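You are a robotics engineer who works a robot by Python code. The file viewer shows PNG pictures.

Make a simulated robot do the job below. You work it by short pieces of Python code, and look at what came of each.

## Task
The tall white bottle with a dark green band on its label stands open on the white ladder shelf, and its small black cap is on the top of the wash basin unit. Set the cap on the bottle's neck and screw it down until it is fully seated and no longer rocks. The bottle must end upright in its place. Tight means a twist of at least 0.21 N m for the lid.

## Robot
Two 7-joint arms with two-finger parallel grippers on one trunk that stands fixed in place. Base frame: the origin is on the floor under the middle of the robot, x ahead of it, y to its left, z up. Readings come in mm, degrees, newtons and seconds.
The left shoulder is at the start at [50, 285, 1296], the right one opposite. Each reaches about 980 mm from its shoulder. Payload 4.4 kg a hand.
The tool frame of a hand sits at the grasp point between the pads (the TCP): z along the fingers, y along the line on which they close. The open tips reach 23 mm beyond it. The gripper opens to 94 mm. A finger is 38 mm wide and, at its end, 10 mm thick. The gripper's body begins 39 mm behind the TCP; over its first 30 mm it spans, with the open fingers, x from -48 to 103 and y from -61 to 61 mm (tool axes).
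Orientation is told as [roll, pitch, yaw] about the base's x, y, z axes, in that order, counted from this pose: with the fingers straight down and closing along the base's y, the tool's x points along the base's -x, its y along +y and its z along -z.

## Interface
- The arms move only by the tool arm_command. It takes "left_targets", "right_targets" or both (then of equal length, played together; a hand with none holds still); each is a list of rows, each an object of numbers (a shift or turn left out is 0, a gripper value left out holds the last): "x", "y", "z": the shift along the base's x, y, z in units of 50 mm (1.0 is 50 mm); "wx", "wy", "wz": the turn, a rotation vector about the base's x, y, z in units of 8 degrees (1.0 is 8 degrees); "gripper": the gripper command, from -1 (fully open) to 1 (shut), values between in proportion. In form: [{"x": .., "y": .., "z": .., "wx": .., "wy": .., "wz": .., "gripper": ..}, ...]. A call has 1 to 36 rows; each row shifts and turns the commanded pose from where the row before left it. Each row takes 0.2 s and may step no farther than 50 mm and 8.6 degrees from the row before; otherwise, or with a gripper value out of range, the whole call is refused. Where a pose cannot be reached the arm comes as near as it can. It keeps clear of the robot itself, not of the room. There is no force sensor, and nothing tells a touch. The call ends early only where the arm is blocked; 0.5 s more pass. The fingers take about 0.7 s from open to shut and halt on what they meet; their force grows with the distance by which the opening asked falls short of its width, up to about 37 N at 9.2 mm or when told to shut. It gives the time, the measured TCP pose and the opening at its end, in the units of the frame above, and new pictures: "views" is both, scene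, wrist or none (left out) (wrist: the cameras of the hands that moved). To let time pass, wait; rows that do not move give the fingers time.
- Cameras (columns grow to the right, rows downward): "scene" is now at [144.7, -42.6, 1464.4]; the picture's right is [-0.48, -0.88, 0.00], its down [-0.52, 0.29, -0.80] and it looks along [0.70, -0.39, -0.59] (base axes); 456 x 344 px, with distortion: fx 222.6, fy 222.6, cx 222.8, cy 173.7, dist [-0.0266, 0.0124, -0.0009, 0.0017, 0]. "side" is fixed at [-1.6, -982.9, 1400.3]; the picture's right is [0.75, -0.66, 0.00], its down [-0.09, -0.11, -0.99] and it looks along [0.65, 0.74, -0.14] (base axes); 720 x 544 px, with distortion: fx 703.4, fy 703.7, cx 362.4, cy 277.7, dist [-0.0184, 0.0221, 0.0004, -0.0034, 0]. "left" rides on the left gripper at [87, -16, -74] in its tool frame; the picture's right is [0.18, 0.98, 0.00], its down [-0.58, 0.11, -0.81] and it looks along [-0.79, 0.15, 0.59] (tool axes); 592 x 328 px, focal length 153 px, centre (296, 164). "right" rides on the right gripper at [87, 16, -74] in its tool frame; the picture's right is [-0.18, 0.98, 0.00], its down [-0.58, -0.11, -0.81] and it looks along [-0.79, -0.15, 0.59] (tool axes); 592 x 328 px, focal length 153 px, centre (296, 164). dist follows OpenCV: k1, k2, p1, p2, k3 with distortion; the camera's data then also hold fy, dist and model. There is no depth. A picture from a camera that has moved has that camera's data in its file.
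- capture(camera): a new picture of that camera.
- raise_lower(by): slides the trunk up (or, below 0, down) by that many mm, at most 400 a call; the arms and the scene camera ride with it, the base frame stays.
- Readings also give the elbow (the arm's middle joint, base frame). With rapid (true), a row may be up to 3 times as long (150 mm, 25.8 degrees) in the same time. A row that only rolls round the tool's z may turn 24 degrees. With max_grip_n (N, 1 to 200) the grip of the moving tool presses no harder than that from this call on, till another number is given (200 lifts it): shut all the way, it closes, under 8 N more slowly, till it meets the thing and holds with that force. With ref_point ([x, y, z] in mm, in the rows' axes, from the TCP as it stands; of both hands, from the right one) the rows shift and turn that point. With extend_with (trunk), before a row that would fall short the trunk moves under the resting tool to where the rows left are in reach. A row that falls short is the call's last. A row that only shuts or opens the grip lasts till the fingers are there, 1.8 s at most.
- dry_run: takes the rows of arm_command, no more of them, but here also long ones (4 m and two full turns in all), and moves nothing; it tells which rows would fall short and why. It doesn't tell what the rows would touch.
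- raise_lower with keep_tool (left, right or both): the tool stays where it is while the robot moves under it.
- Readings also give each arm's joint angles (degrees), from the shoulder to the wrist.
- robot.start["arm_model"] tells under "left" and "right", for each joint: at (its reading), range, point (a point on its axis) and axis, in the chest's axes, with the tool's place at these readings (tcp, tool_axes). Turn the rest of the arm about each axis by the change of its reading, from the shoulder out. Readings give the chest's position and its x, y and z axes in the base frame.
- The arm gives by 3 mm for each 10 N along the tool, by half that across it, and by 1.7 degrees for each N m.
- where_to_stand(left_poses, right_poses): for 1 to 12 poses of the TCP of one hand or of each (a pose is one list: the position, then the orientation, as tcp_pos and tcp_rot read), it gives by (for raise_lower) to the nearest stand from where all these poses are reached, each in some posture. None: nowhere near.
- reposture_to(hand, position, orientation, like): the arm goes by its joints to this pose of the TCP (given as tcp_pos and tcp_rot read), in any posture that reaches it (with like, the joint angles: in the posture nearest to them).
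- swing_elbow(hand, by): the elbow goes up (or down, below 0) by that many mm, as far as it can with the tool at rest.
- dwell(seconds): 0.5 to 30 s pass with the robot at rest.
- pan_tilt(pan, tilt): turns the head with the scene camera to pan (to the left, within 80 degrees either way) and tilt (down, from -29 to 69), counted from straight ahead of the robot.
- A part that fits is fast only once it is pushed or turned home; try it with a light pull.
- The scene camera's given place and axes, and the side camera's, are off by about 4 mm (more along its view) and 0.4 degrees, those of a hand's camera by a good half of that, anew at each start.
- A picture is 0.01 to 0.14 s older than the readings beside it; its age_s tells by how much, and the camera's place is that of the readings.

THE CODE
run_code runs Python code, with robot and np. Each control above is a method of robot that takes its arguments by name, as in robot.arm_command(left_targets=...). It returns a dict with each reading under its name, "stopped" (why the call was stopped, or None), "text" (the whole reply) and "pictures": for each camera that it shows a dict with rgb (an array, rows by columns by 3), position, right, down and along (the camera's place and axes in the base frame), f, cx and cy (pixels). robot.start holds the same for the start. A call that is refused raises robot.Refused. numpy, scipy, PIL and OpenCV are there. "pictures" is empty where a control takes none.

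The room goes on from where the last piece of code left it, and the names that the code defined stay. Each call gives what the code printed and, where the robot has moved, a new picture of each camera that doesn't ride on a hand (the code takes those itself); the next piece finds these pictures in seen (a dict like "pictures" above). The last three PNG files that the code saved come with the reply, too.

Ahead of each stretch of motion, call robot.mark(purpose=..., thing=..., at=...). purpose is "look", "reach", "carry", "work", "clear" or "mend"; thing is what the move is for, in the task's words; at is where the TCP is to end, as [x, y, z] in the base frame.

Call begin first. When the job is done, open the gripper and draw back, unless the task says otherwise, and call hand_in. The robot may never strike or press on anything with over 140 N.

Request:
begin()

```text
The code runs in /workdir/runs/start0.
time: 0.0
left_tcp_pos: [511.8, -2.9, 1412.4]
left_tcp_rot: [0.0, 0.0, -0.1]
left_grip_width: 94.1
left_joint angles: [127.0, 15.0, -97.5, 89.5, -54.5, 93.2, -106.9]
left_elbow: [381.4, 371.6, 1541.2]
right_tcp_pos: [339.6, -482.4, 1432.2]
right_tcp_rot: [0.0, 0.0, -0.1]
right_grip_width: 93.9
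right_joint angles: [18.9, 111.7, 15.5, 117.5, -53.6, 108.8, -146.9]
right_elbow: [12.5, -674.1, 1455.1]
trunk travel left (down, up): [-375.0, 188.0]
chest position: [-0.2, 0.3, 1295.3]
chest axes: [[1.0, -0.0004, 0.0], [0.0004, 1.0, 0.0], [0.0, 0.0, 1.0]]
head pan, tilt: [-28.8, 36.5]
at 0 s; pictures: scene, side
```

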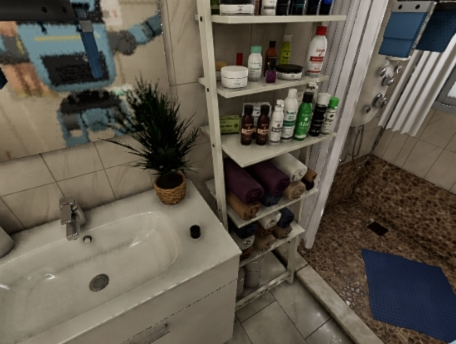

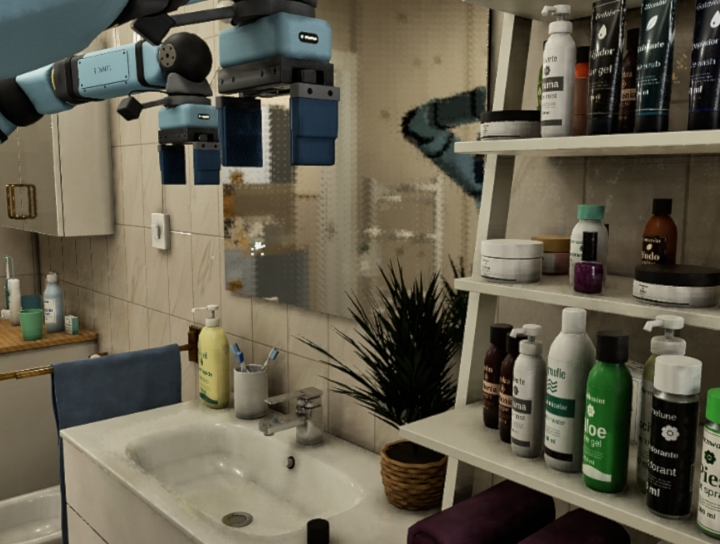

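```python
import numpy as np, cv2, json
from PIL import Image
s=robot.start
print(s.keys())
for k,v in s.items():
    if k not in('pictures',): print(k, v)
for k,p in s['pictures'].items():
    print(k,{a:b for a,b in p.items() if a!='rgb'})
def save(rgb,name,box=None,sc=3):
    im=Image.fromarray(np.asarray(rgb).astype(np.uint8))
    if box: im=im.crop(box)
    im=im.resize((int(im.width*sc),int(im.height*sc)),Image.BICUBIC); im.save(name)
save(s['pictures']['scene']['rgb'],'sc.png',None,3)
save(s['pictures']['side']['rgb'],'sd.png',(420,240,720,544),4)
```

```text
dict_keys(['stopped', 'text', 'time', 'left_tcp_pos', 'left_tcp_rot', 'left_grip_width', 'left_joint angles', 'left_elbow', 'right_tcp_pos', 'right_tcp_rot', 'right_grip_width', 'right_joint angles', 'right_elbow', 'trunk travel left (down, up)', 'chest position', 'chest axes', 'head pan, tilt', 'pictures', 'arm_model'])
stopped None
text time: 0.0
left_tcp_pos: [511.8, -2.9, 1412.4]
left_tcp_rot: [0.0, 0.0, -0.1]
left_grip_width: 94.1
left_joint angles: [127.0, 15.0, -97.5, 89.5, -54.5, 93.2, -106.9]
left_elbow: [381.4, 371.6, 1541.2]
right_tcp_pos: [339.6, -482.4, 1432.2]
right_tcp_rot: [0.0, 0.0, -0.1]
right_grip_width: 93.9
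right_joint angles: [18.9, 111.7, 15.5, 117.5, -53.6, 108.8, -146.9]
right_elbow: [12.5, -674.1, 1455.1]
trunk travel left (down, up): [-375.0, 188.0]
chest position: [-0.2, 0.3, 1295.3]
chest axes: [[1.0, -0.0004, 0.0], [0.0004, 1.0, 0.0], [0.0, 0.0, 1.0]]
head pan, tilt: [-28.8, 36.5]
time 0.0
left_tcp_pos [511.8, -2.9, 1412.4]
left_tcp_rot [0.0, 0.0, -0.1]
left_grip_width 94.1
left_joint angles [127.0, 15.0, -97.5, 89.5, -54.5, 93.2, -106.9]
left_elbow [381.4, 371.6, 1541.2]
right_tcp_pos [339.6, -482.4, 1432.2]
right_tcp_rot [0.0, 0.0, -0.1]
right_grip_width 93.9
right_joint angles [18.9, 111.7, 15.5, 117.5, -53.6, 108.8, -146.9]
right_elbow [12.5, -674.1, 1455.1]
trunk travel left (down, up) [-375.0, 188.0]
chest position [-0.2, 0.3, 1295.3]
chest axes [[1.0, -0.0004, 0.0], [0.0004, 1.0, 0.0], [0.0, 0.0, 1.0]]
head pan, tilt [-28.8, 36.5]
arm_model {'left': {'at': [126.98, 15.0, -97.49, 89.49, -54.47, 93.16, -106.87], 'range': [[-66.0, 170.0], [-23.0, 147.0], [-147.0, 147.0], [2.0, 144.0], [-164.0, 164.0], [-115.0, 115.0], [-172.0, 172.0]], 'point': [[50.0, 209.4, 0.0], [50.0, 285.0, 0.0], [147.2, 317.6, 73.2], [379.8, 374.6, 245.0], [432.3, 257.6, 263.7], [511.3, -2.2, 278.8], [511.3, -2.2, 223.8]], 'axis': [[0.0, -1.0, 0.0], [-0.6015, 0.0, 0.7989], [-0.7716, -0.2589, -0.581], [0.5694, 0.126, -0.8124], [-0.2904, 0.9553, -0.0554], [0.9568, 0.2909, 0.0004], [-0.0005, 0.0001, 1.0]], 'slides': [False, False, False, False, False, False, False], 'tcp': [511.4, -2.2, 116.8], 'tool_axes': [[-1.0, -0.0008, -0.0005], [-0.0008, 1.0, -0.0001], [0.0005, -0.0001, -1.0]]}, 'right': {'at': [18.87, 111.74, 15.5, 117.47, -53.56, 108.82, -146.93], 'range': [[-66.0, 170.0], [-23.0, 147.0], [-147.0, 147.0], [2.0, 144.0], [-164.0, 164.0], [-115.0, 115.0], [-172.0, 172.0]], 'point': [[50.0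, -209.4, 0.0], [50.0, -285.0, 0.0], [34.9, -402.0, 44.2], [16.3, -673.1, 158.1], [123.4, -622.6, 210.8], [339.1, -482.2, 298.7], [339.1, -482.2, 243.7]], 'axis': [[0.0, -1.0, 0.0], [-0.9462, 0.0, -0.3235], [-0.1198, -0.9289, 0.3505], [-0.5424, 0.3569, 0.7606], [0.7931, 0.5163, 0.3233], [-0.5452, 0.8383, -0.0013], [0.0013, -0.0007, -1.0]], 'slides': [False, False, False, False, False, False, False], 'tcp': [339.3, -482.3, 136.7], 'tool_axes': [[-1.0, 0.0005, -0.0013], [0.0005, 1.0, -0.0007], [0.0013, -0.0007, -1.0]]}}
scene {'position': array([ 144.7,  -42.6, 1464.4]), 'right': array([-0.4824, -0.876 ,  0.    ]), 'down': array([-0.5209,  0.2869, -0.8039]), 'along': array([ 0.7042, -0.3878, -0.5947]), 'f': 222.6, 'cx': 222.8, 'cy': 173.7, 'fy': 222.6, 'dist': array([-0.0266,  0.0124, -0.0009,  0.0017,  0.    ]), 'model': 'radial', 'age_s': 0.042}
right {'position': array([ 250.8, -466.9, 1506.1]), 'right': array([ 1.853e-01,  9.827e-01, -4.000e-04]), 'down': array([ 0.5804, -0.109 ,  0.807 ]), 'along': array([ 0.7929, -0.1498, -0.5906]), 'f': 153.1, 'cx': 296.0, 'cy': 164.0, 'age_s': 0.023}
left {'position': array([ 424.5,  -18. , 1486.8]), 'right': array([-1.844e-01,  9.828e-01,  2.000e-04]), 'down': array([0.581 , 0.1089, 0.8065]), 'along': array([ 0.7927,  0.1488, -0.5912]), 'f': 153.1, 'cx': 296.0, 'cy': 164.0, 'age_s': 0.046}
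side {'position': array([  -1.6, -982.9, 1400.3]), 'right': array([ 0.7501, -0.6613,  0.    ]), 'down': array([-0.0927, -0.1052, -0.9901]), 'along': array([ 0.6548,  0.7427, -0.1402]), 'f': 703.4, 'cx': 362.4, 'cy': 277.7, 'fy': 703.7, 'dist': array([-0.0184,  0.0221,  0.0004, -0.0034,  0.    ]), 'model': 'radial', 'age_s': 0.079}
at 0 s; pictures: sc.png, sd.png
```

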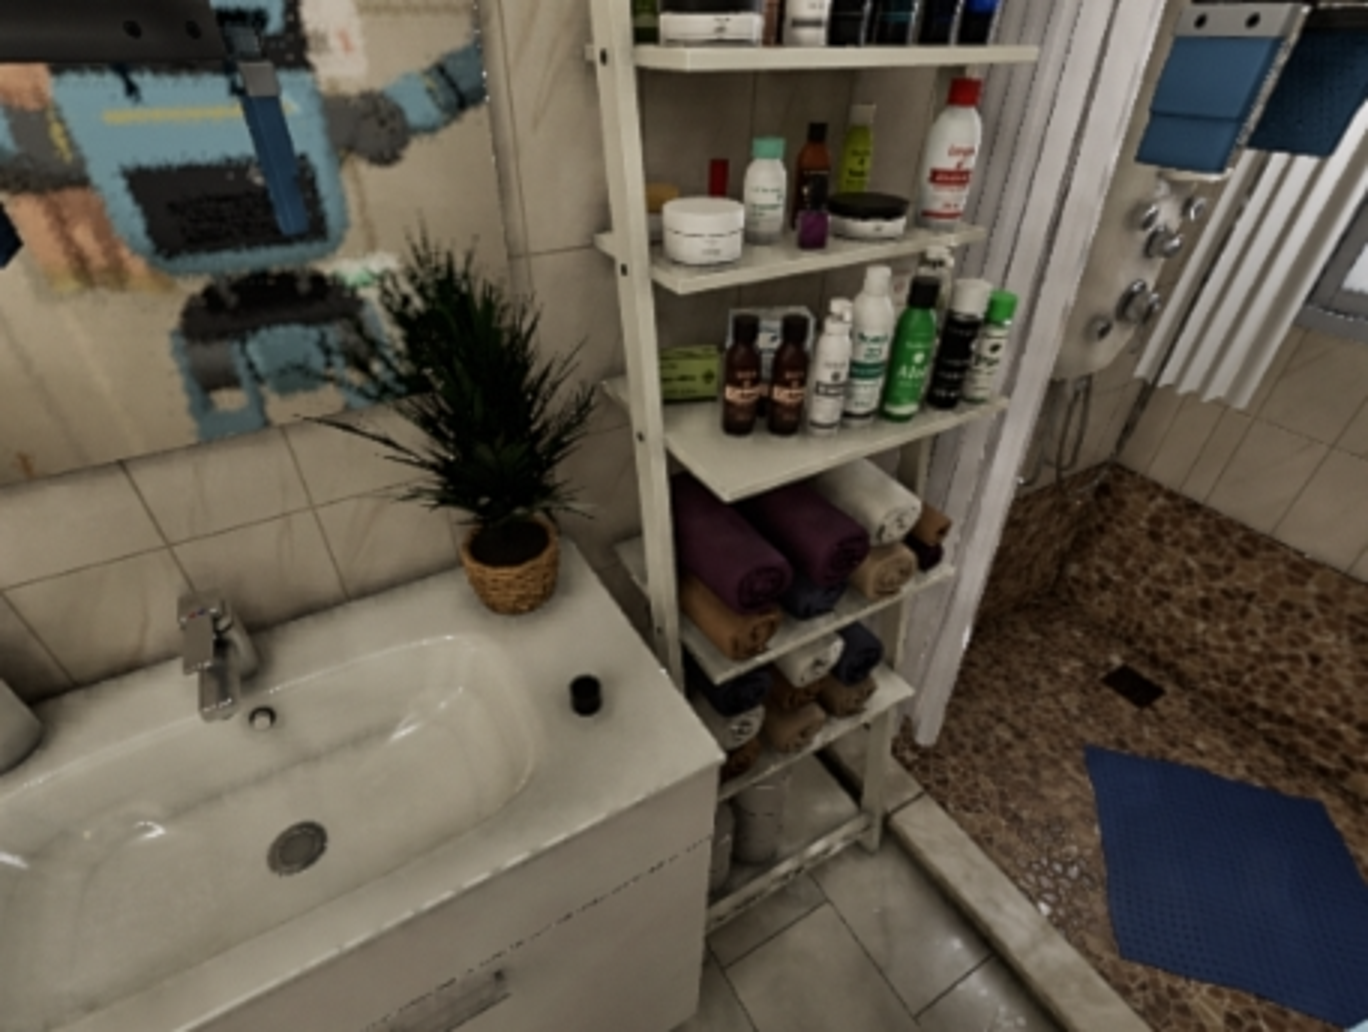

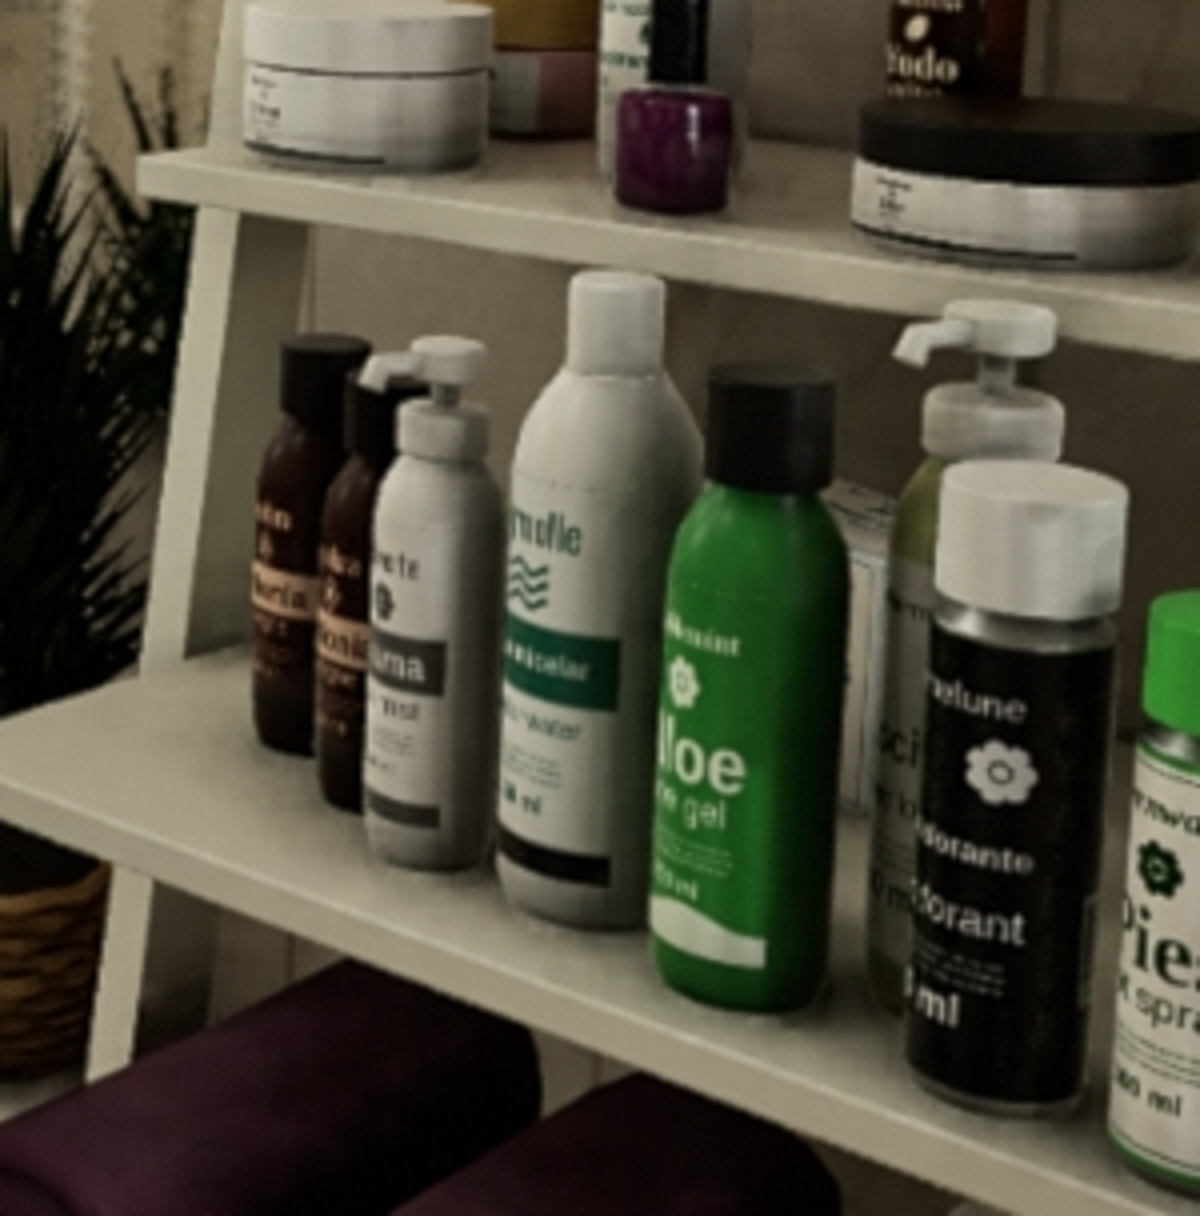

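```python
from scipy.spatial.transform import Rotation as Rot
def K(p): return np.array([[p['f'],0,p['cx']],[0,p.get('fy',p['f']),p['cy']],[0,0,1.]])
def Rm(p): return np.array([p['right'],p['down'],p['along']],float)
def D(p): return np.array(p.get('dist',np.zeros(5)),float)
def ray(p,uv):
    n=cv2.undistortPoints(np.array([[uv]],float),K(p),D(p))[0,0]
    d=Rm(p).T@np.array([n[0],n[1],1.]); return np.array(p['position'],float),d/np.linalg.norm(d)
def proj(p,X):
    X=np.atleast_2d(np.array(X,float)); c=(Rm(p)@(X-np.array(p['position'])).T).T
    return cv2.projectPoints(c,np.zeros(3),np.zeros(3),K(p),D(p))[0].reshape(-1,2)
def tri(obs):
    A=np.zeros((3,3));b=np.zeros(3)
    for p,uv in obs:
        o,d=ray(p,uv);M=np.eye(3)-np.outer(d,d);A+=M;b+=M@o
    X=np.linalg.solve(A,b)
    return X.round(1),[ (proj(p,X)[0]-uv).round(1) for p,uv in obs]
def onz(p,uv,z):
    o,d=ray(p,uv);return (o+d*(z-o[2])/d[2]).round(1)
P0=s['pictures'];SC=P0['scene'];SD=P0['side']
def sc3(x,y): return ((x+.5)/3-.5,(y+.5)/3-.5)
def sd4(x,y): return (420+(x+.5)/4-.5,240+(y+.5)/4-.5)
print('neck top',tri([(SC,sc3(879,269)),(SD,sd4(617,280))]))
print('green cap top',tri([(SC,sc3(926,281)),(SD,sd4(772,375))]))
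print('pump top',tri([(SC,sc3(840,301)),(SD,sd4(449,345))]))
print('deo top',tri([(SC,sc3(973,283)),(SD,sd4(1035,475))]))
print('brown1 top',tri([(SC,sc3(745,316)),(SD,sd4(326,343))]))
print('shelf corner',tri([(SC,sc3(728,496)),(SD,(400,427))]))
print('up shelf corner',tri([(SC,sc3(681,287)),(SD,sd4(141,158))]))
print('cap top',tri([(SC,sc3(585,684)),(SD,(318,523))]))
save(P0['left']['rgb'],'l.png',None,2)
save(P0['right']['rgb'],'r.png',None,2)
save(SD['rgb'],'sd.png',None,2)
```

```text
neck top (array([ 662.5, -576.1, 1262.5]), [array([-0. ,  0.8]), array([ 0.6, -2.1])])
green cap top (array([ 646.1, -631.3, 1247.3]), [array([-0. ,  0.6]), array([ 0.5, -1.7])])
pump top (array([ 658.9, -525.7, 1237.6]), [array([-0.,  1.]), array([ 0.8, -2.4])])
deo top (array([ 640.9, -701.7, 1236.3]), [array([-0. ,  0.7]), array([ 0.7, -2.1])])
brown1 top (array([ 709.7, -444.4, 1219. ]), [array([0. , 1.2]), array([ 0.9, -2.8])])
shelf corner (array([ 607.2, -365. , 1083.5]), [array([-0. , -0.3]), array([-0.3,  0.5])])
up shelf corner (array([ 708. , -365.4, 1265.8]), [array([-0. , -0.2]), array([-0.1,  0.4])])
cap top (array([ 608.2, -192.9,  888. ]), [array([0.1, 0.6]), array([ 0.9, -1. ])])
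at 0 s; pictures: l.png, r.png, sd.png
```

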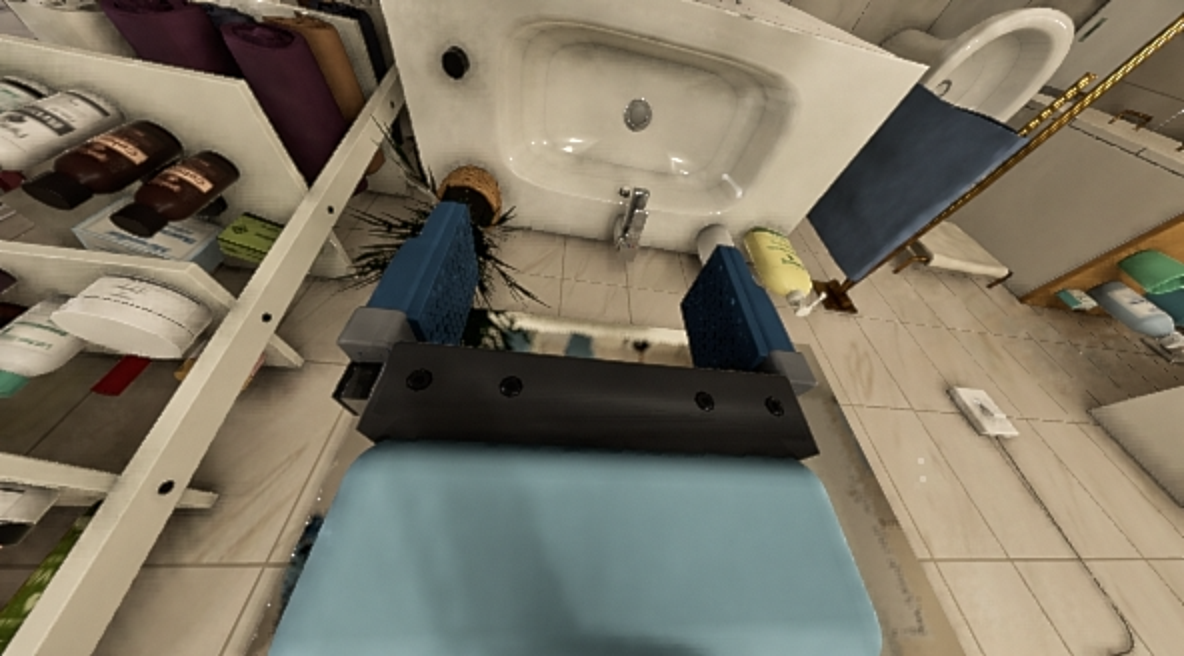

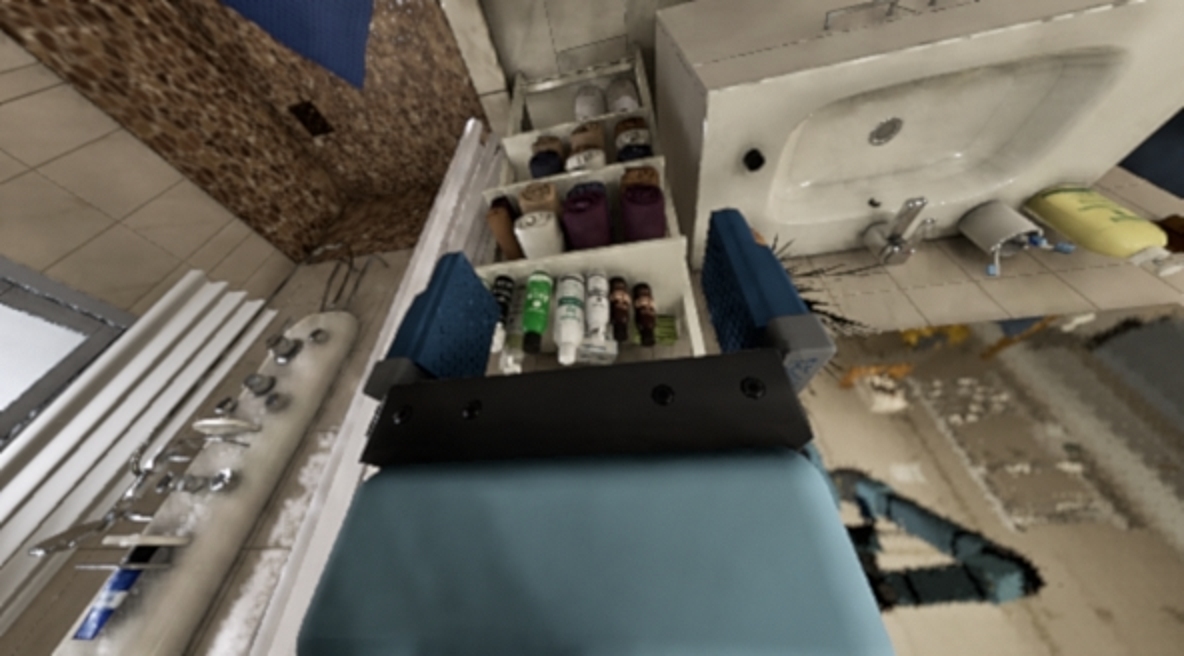

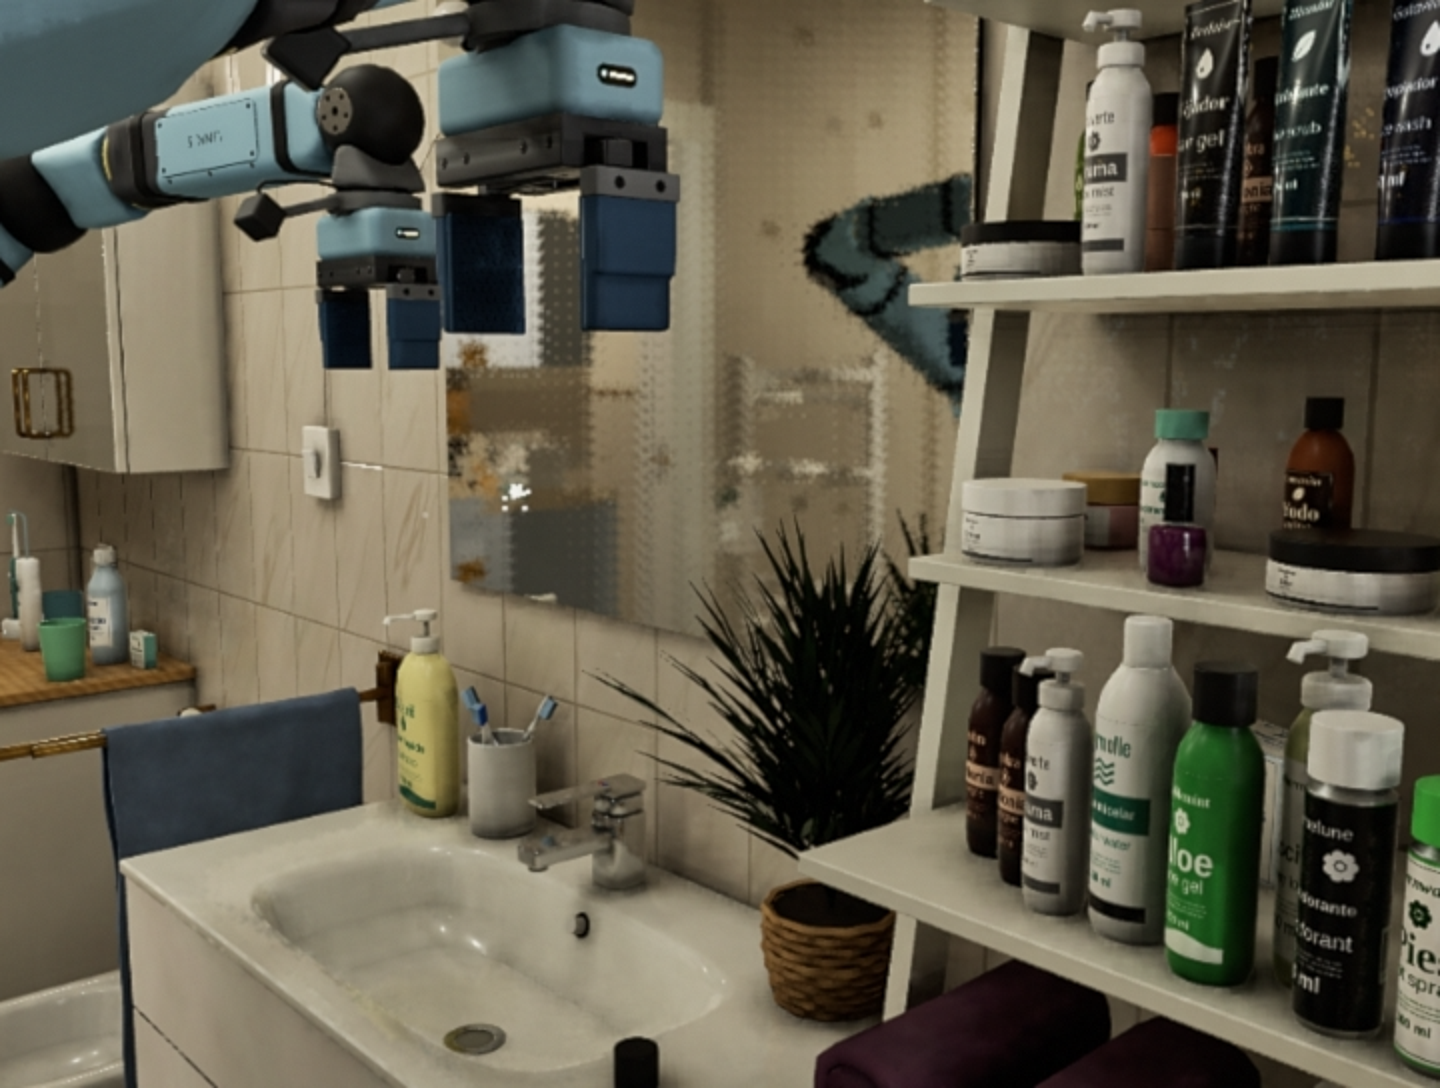

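```python
from PIL import ImageDraw
def zoom(p,box,sc,name=None,gamma=1.0,pts=None,grid=10):
    a=np.asarray(p['rgb']).astype(float)/255
    im=Image.fromarray((a**gamma*255).astype(np.uint8)).crop(box)
    im=im.resize((im.width*sc,im.height*sc),Image.BICUBIC)
    d=ImageDraw.Draw(im)
    if grid:
        for x in range((box[0]//grid+1)*grid,box[2],grid):
            X=(x-box[0]+.5)*sc; d.line([(X,0),(X,8)],fill=(255,0,0)); d.text((X-8,9),str(x),fill=(255,0,0))
        for y in range((box[1]//grid+1)*grid,box[3],grid):
            Y=(y-box[1]+.5)*sc; d.line([(0,Y),(8,Y)],fill=(255,0,0)); d.text((10,Y-5),str(y),fill=(255,0,0))
    if pts is not None:
        for u,v in pts:
            X=(u-box[0]+.5)*sc;Y=(v-box[1]+.5)*sc
            d.ellipse([X-1.2,Y-1.2,X+1.2,Y+1.2],fill=(255,0,255))
    if name: im.save(name)
    return im
def tile(ims,name):
    W=sum(i.width for i in ims);H=max(i.height for i in ims)
    o=Image.new('RGB',(W,H));x=0
    for i in ims:o.paste(i,(x,0));x+=i.width
    o.save(name)
L0=P0['left'];R0=P0['right']
tile([zoom(SD,(298,504,338,544),10,gamma=.5),zoom(SC,(175,212,215,252),10,gamma=.5),zoom(L0,(207,11,247,51),10,gamma=.5),zoom(R0,(357,60,397,100),10,gamma=.5)],'a.png')
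zoom(SD,(500,295,640,500),6,'b.png',gamma=.8)
zoom(SC,(235,70,345,170),10,'c.png',gamma=.8)
```

```text
at 0 s; pictures: a.png, b.png, c.png
```

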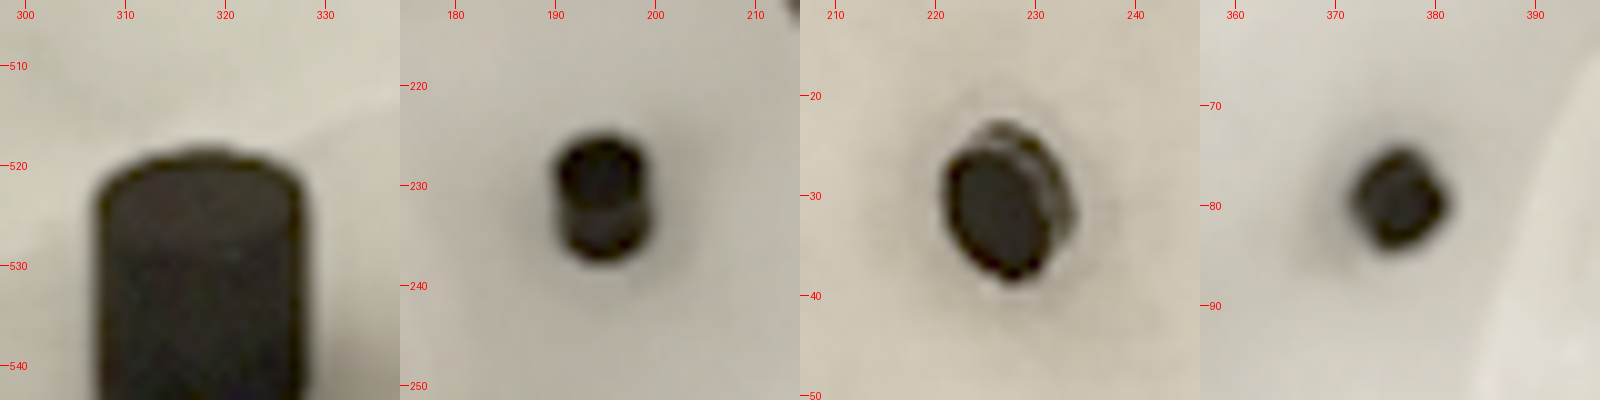

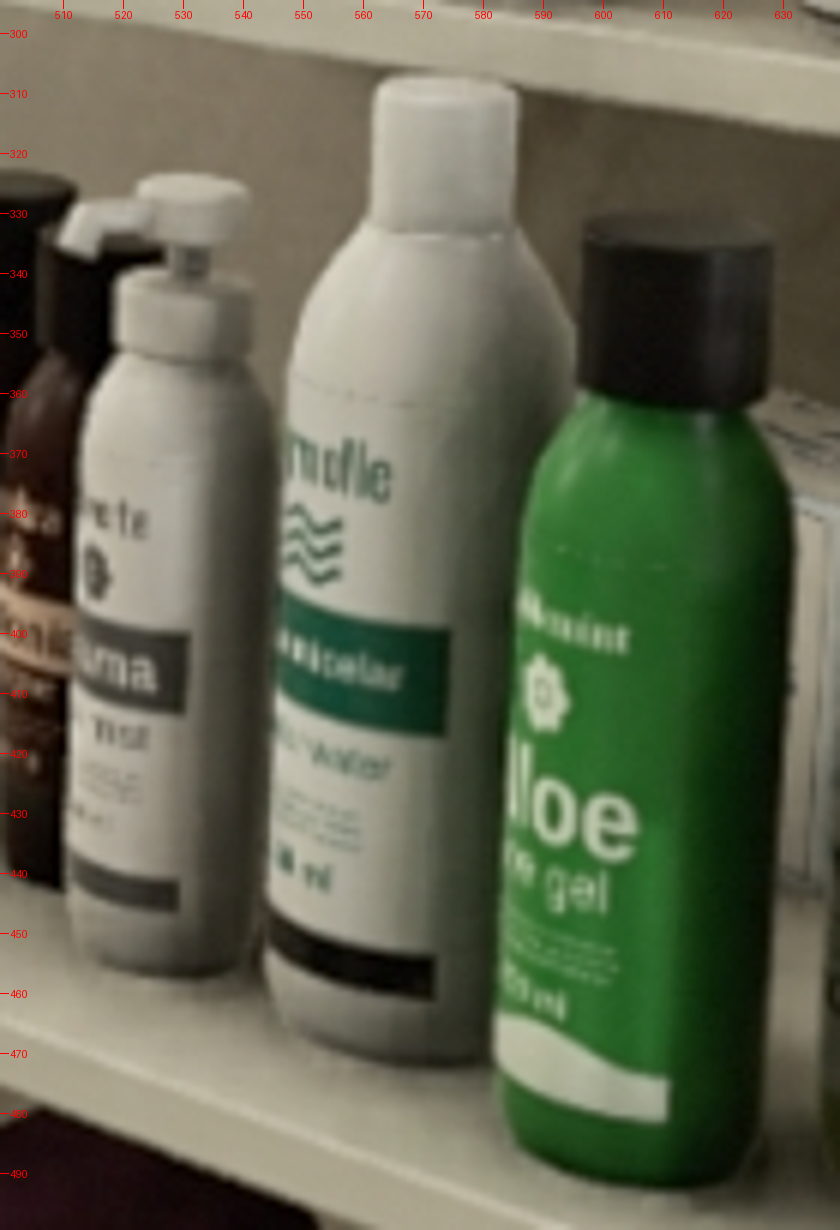

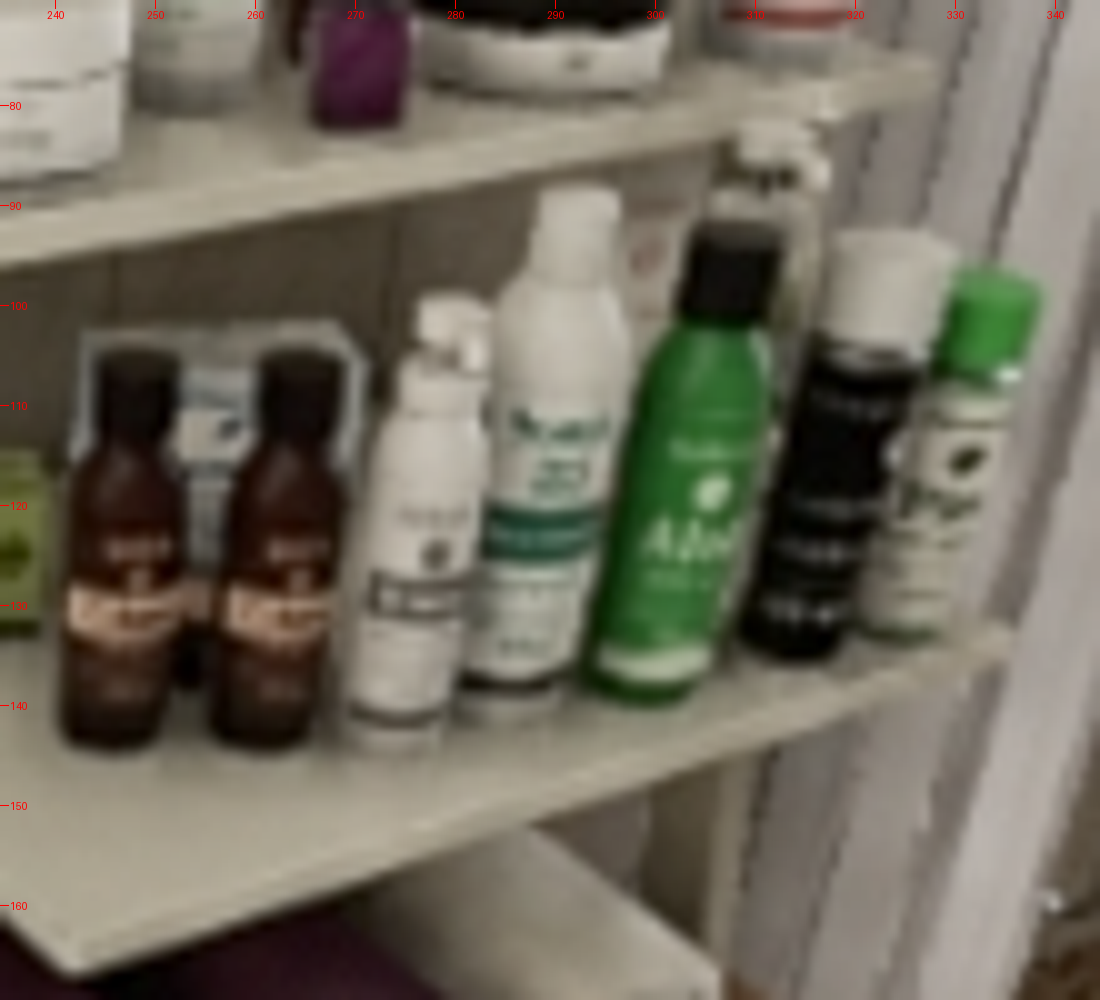

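```python
print('cap top',tri([(SC,(194.6,228.6)),(SD,(317.7,523.5)),(L0,(226,32)),(R0,(375.8,80.6))]))
print('neck top',tri([(SC,(292.3,89.3)),(SD,(573.8,309.7)),(R0,(283.5,180))]))
def ring(c,r,n=40): 
    t=np.linspace(0,2*np.pi,n,endpoint=False); return np.c_[c[0]+r*np.cos(t),c[1]+r*np.sin(t),np.full(n,c[2])]
def zat(p,uv,xy):
    o,d=ray(p,uv); t=((np.array(xy)-o[:2])@d[:2])/(d[:2]@d[:2]); return (o+d*t).round(1)
for nm,uv in [('top',(573.8,309.7)),('neck base',(573,331)),('cyl top',(571.5,358)),('base',(565.5,462)),('neckL',(561.7,320)),('neckR',(585.7,320)),('bodyL',(547.3,358)),('bodyR',(596.5,358))]:
    print(nm,zat(SD,uv,(662.5,-576)))
print('cap',[zat(SD,uv,(608,-193)) for uv in[(306.8,530),(328.7,530)]])
zoom(SC,(150,170,260,280),10,'a.png',gamma=.8)
zoom(R0,(225,100,360,200),9,'b.png',gamma=.8)
tile([zoom(SD,(50,410,100,460),10),zoom(L0,(440,10,490,60),10),zoom(R0,(330,20,380,70),10)],'c.png')
```

```text
cap top (array([ 602.2, -200.7,  885.7]), [array([3.1, 0.5]), array([1.3, 3.1]), array([0.7, 1. ]), array([2.9, 1. ])])
neck top (array([ 660.9, -579.3, 1261.7]), [array([1.4, 1.1]), array([ 2.5, -0.9]), array([1.7, 0.7])])
top [ 662.2 -575.5 1260. ]
neck base [ 662.3 -575.6 1236.6]
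cyl top [ 662.1 -575.4 1206.5]
base [ 661.4 -574.2 1087.3]
neckL [ 655.7 -565.2 1248. ]
neckR [ 668.7 -586.5 1249.5]
bodyL [ 648.  -554.  1204.8]
bodyR [ 675.  -597.9 1208.6]
cap [array([ 593.4, -182.2,  876.1]), array([ 619.5, -202.2,  874.8])]
at 0 s; pictures: a.png, b.png, c.png
```

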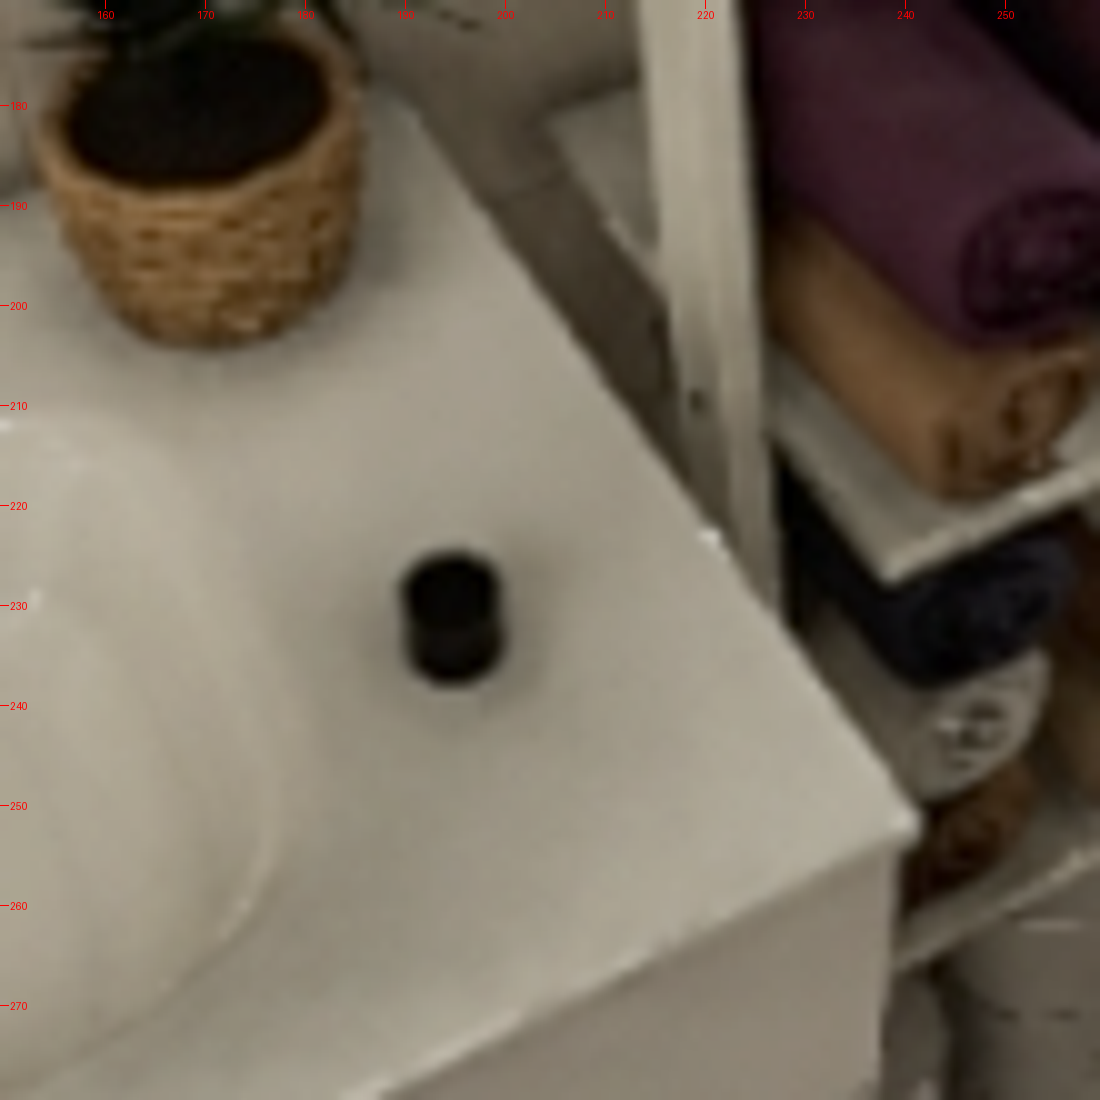

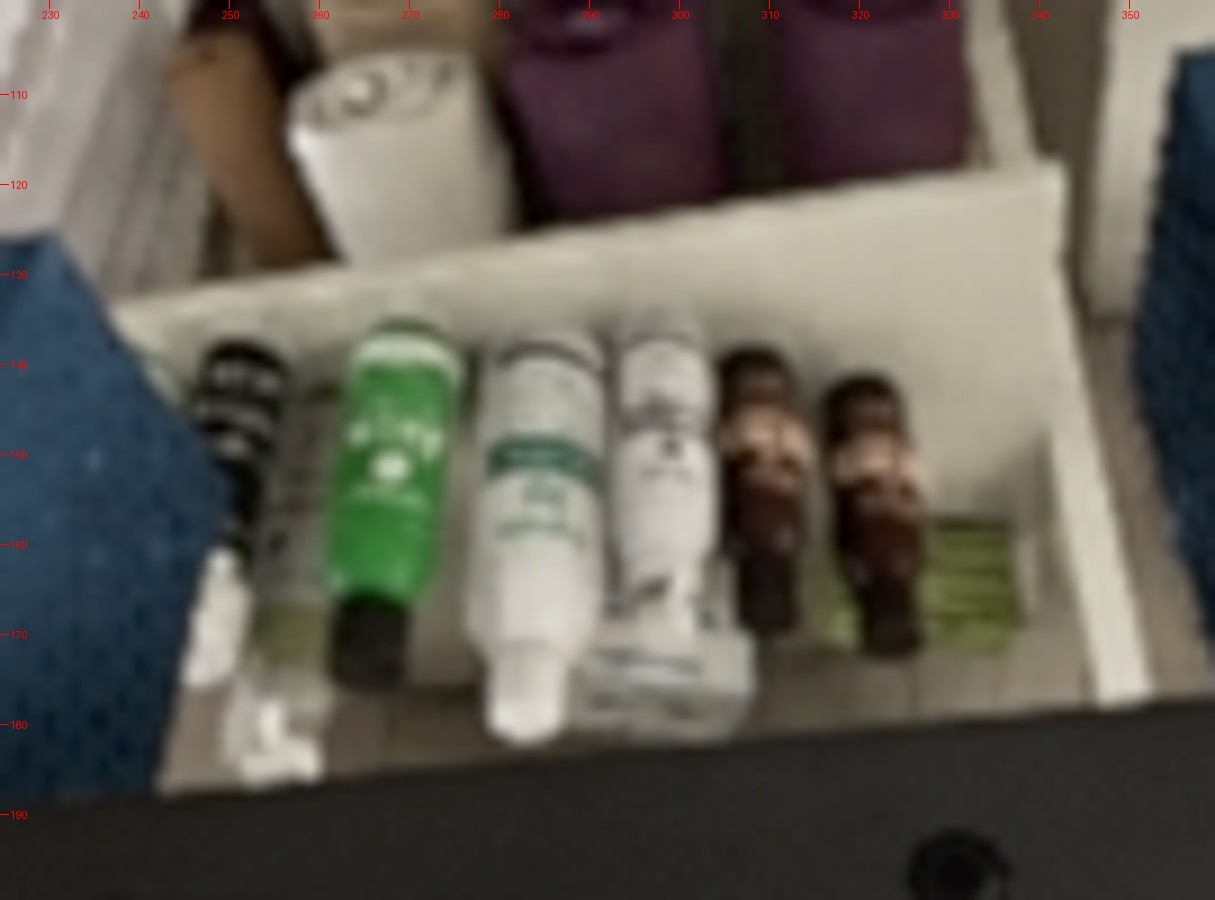

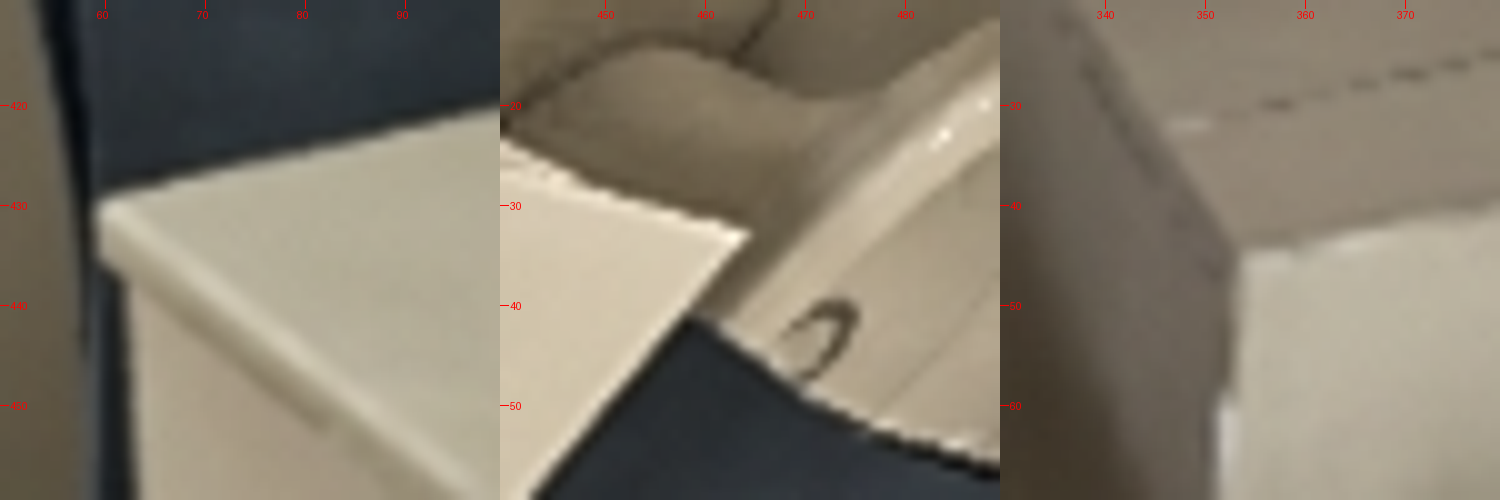

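```python
def sheet(items,name,h=12,sc=10,gamma=.8,cols=6):
    ims=[]
    for p,uv in items:
        u,v=int(round(uv[0])),int(round(uv[1]))
        ims.append(zoom(p,(u-h,v-h,u+h+1,v+h+1),sc,gamma=gamma,pts=[uv],grid=5))
    w=ims[0].width; rows=(len(ims)+cols-1)//cols
    o=Image.new('RGB',(cols*(w+4),rows*(w+4)))
    for i,m in enumerate(ims): o.paste(m,((i%cols)*(w+4),(i//cols)*(w+4)))
    o.save(name)
LM={'drain':[(SC,(98.7,283)),(SD,(236.8,519.5)),(L0,(318.3,56.8)),(R0,(442.3,65.3))],
'shc':[(SC,(242,165.5)),(SD,(400,427)),(L0,(123,40)),(R0,(342,119))],
'ushc':[(SC,(226.7,95.3)),(SD,(455,279.5)),(L0,(95,131))],
's1':[(SC,(213.3,145.3)),(L0,(165.2,104.3))],
's2':[(SC,(207.3,89.3)),(L0,(132.8,158.3))],
's3':[(SC,(200.7,18.7)),(L0,(82.8,243.3))],
'ovf':[(SC,(87,239)),(SD,(290.5,462)),(R0,(437,101))],
'tsh':[(SC,(228,17.5)),(SD,(455,142))]}
sheet([o for k in LM for o in LM[k]],'a.png')
zoom(SD,(145,20,350,200),6,'b.png',gamma=.6)
```

```text
at 0 s; pictures: a.png, b.png
```

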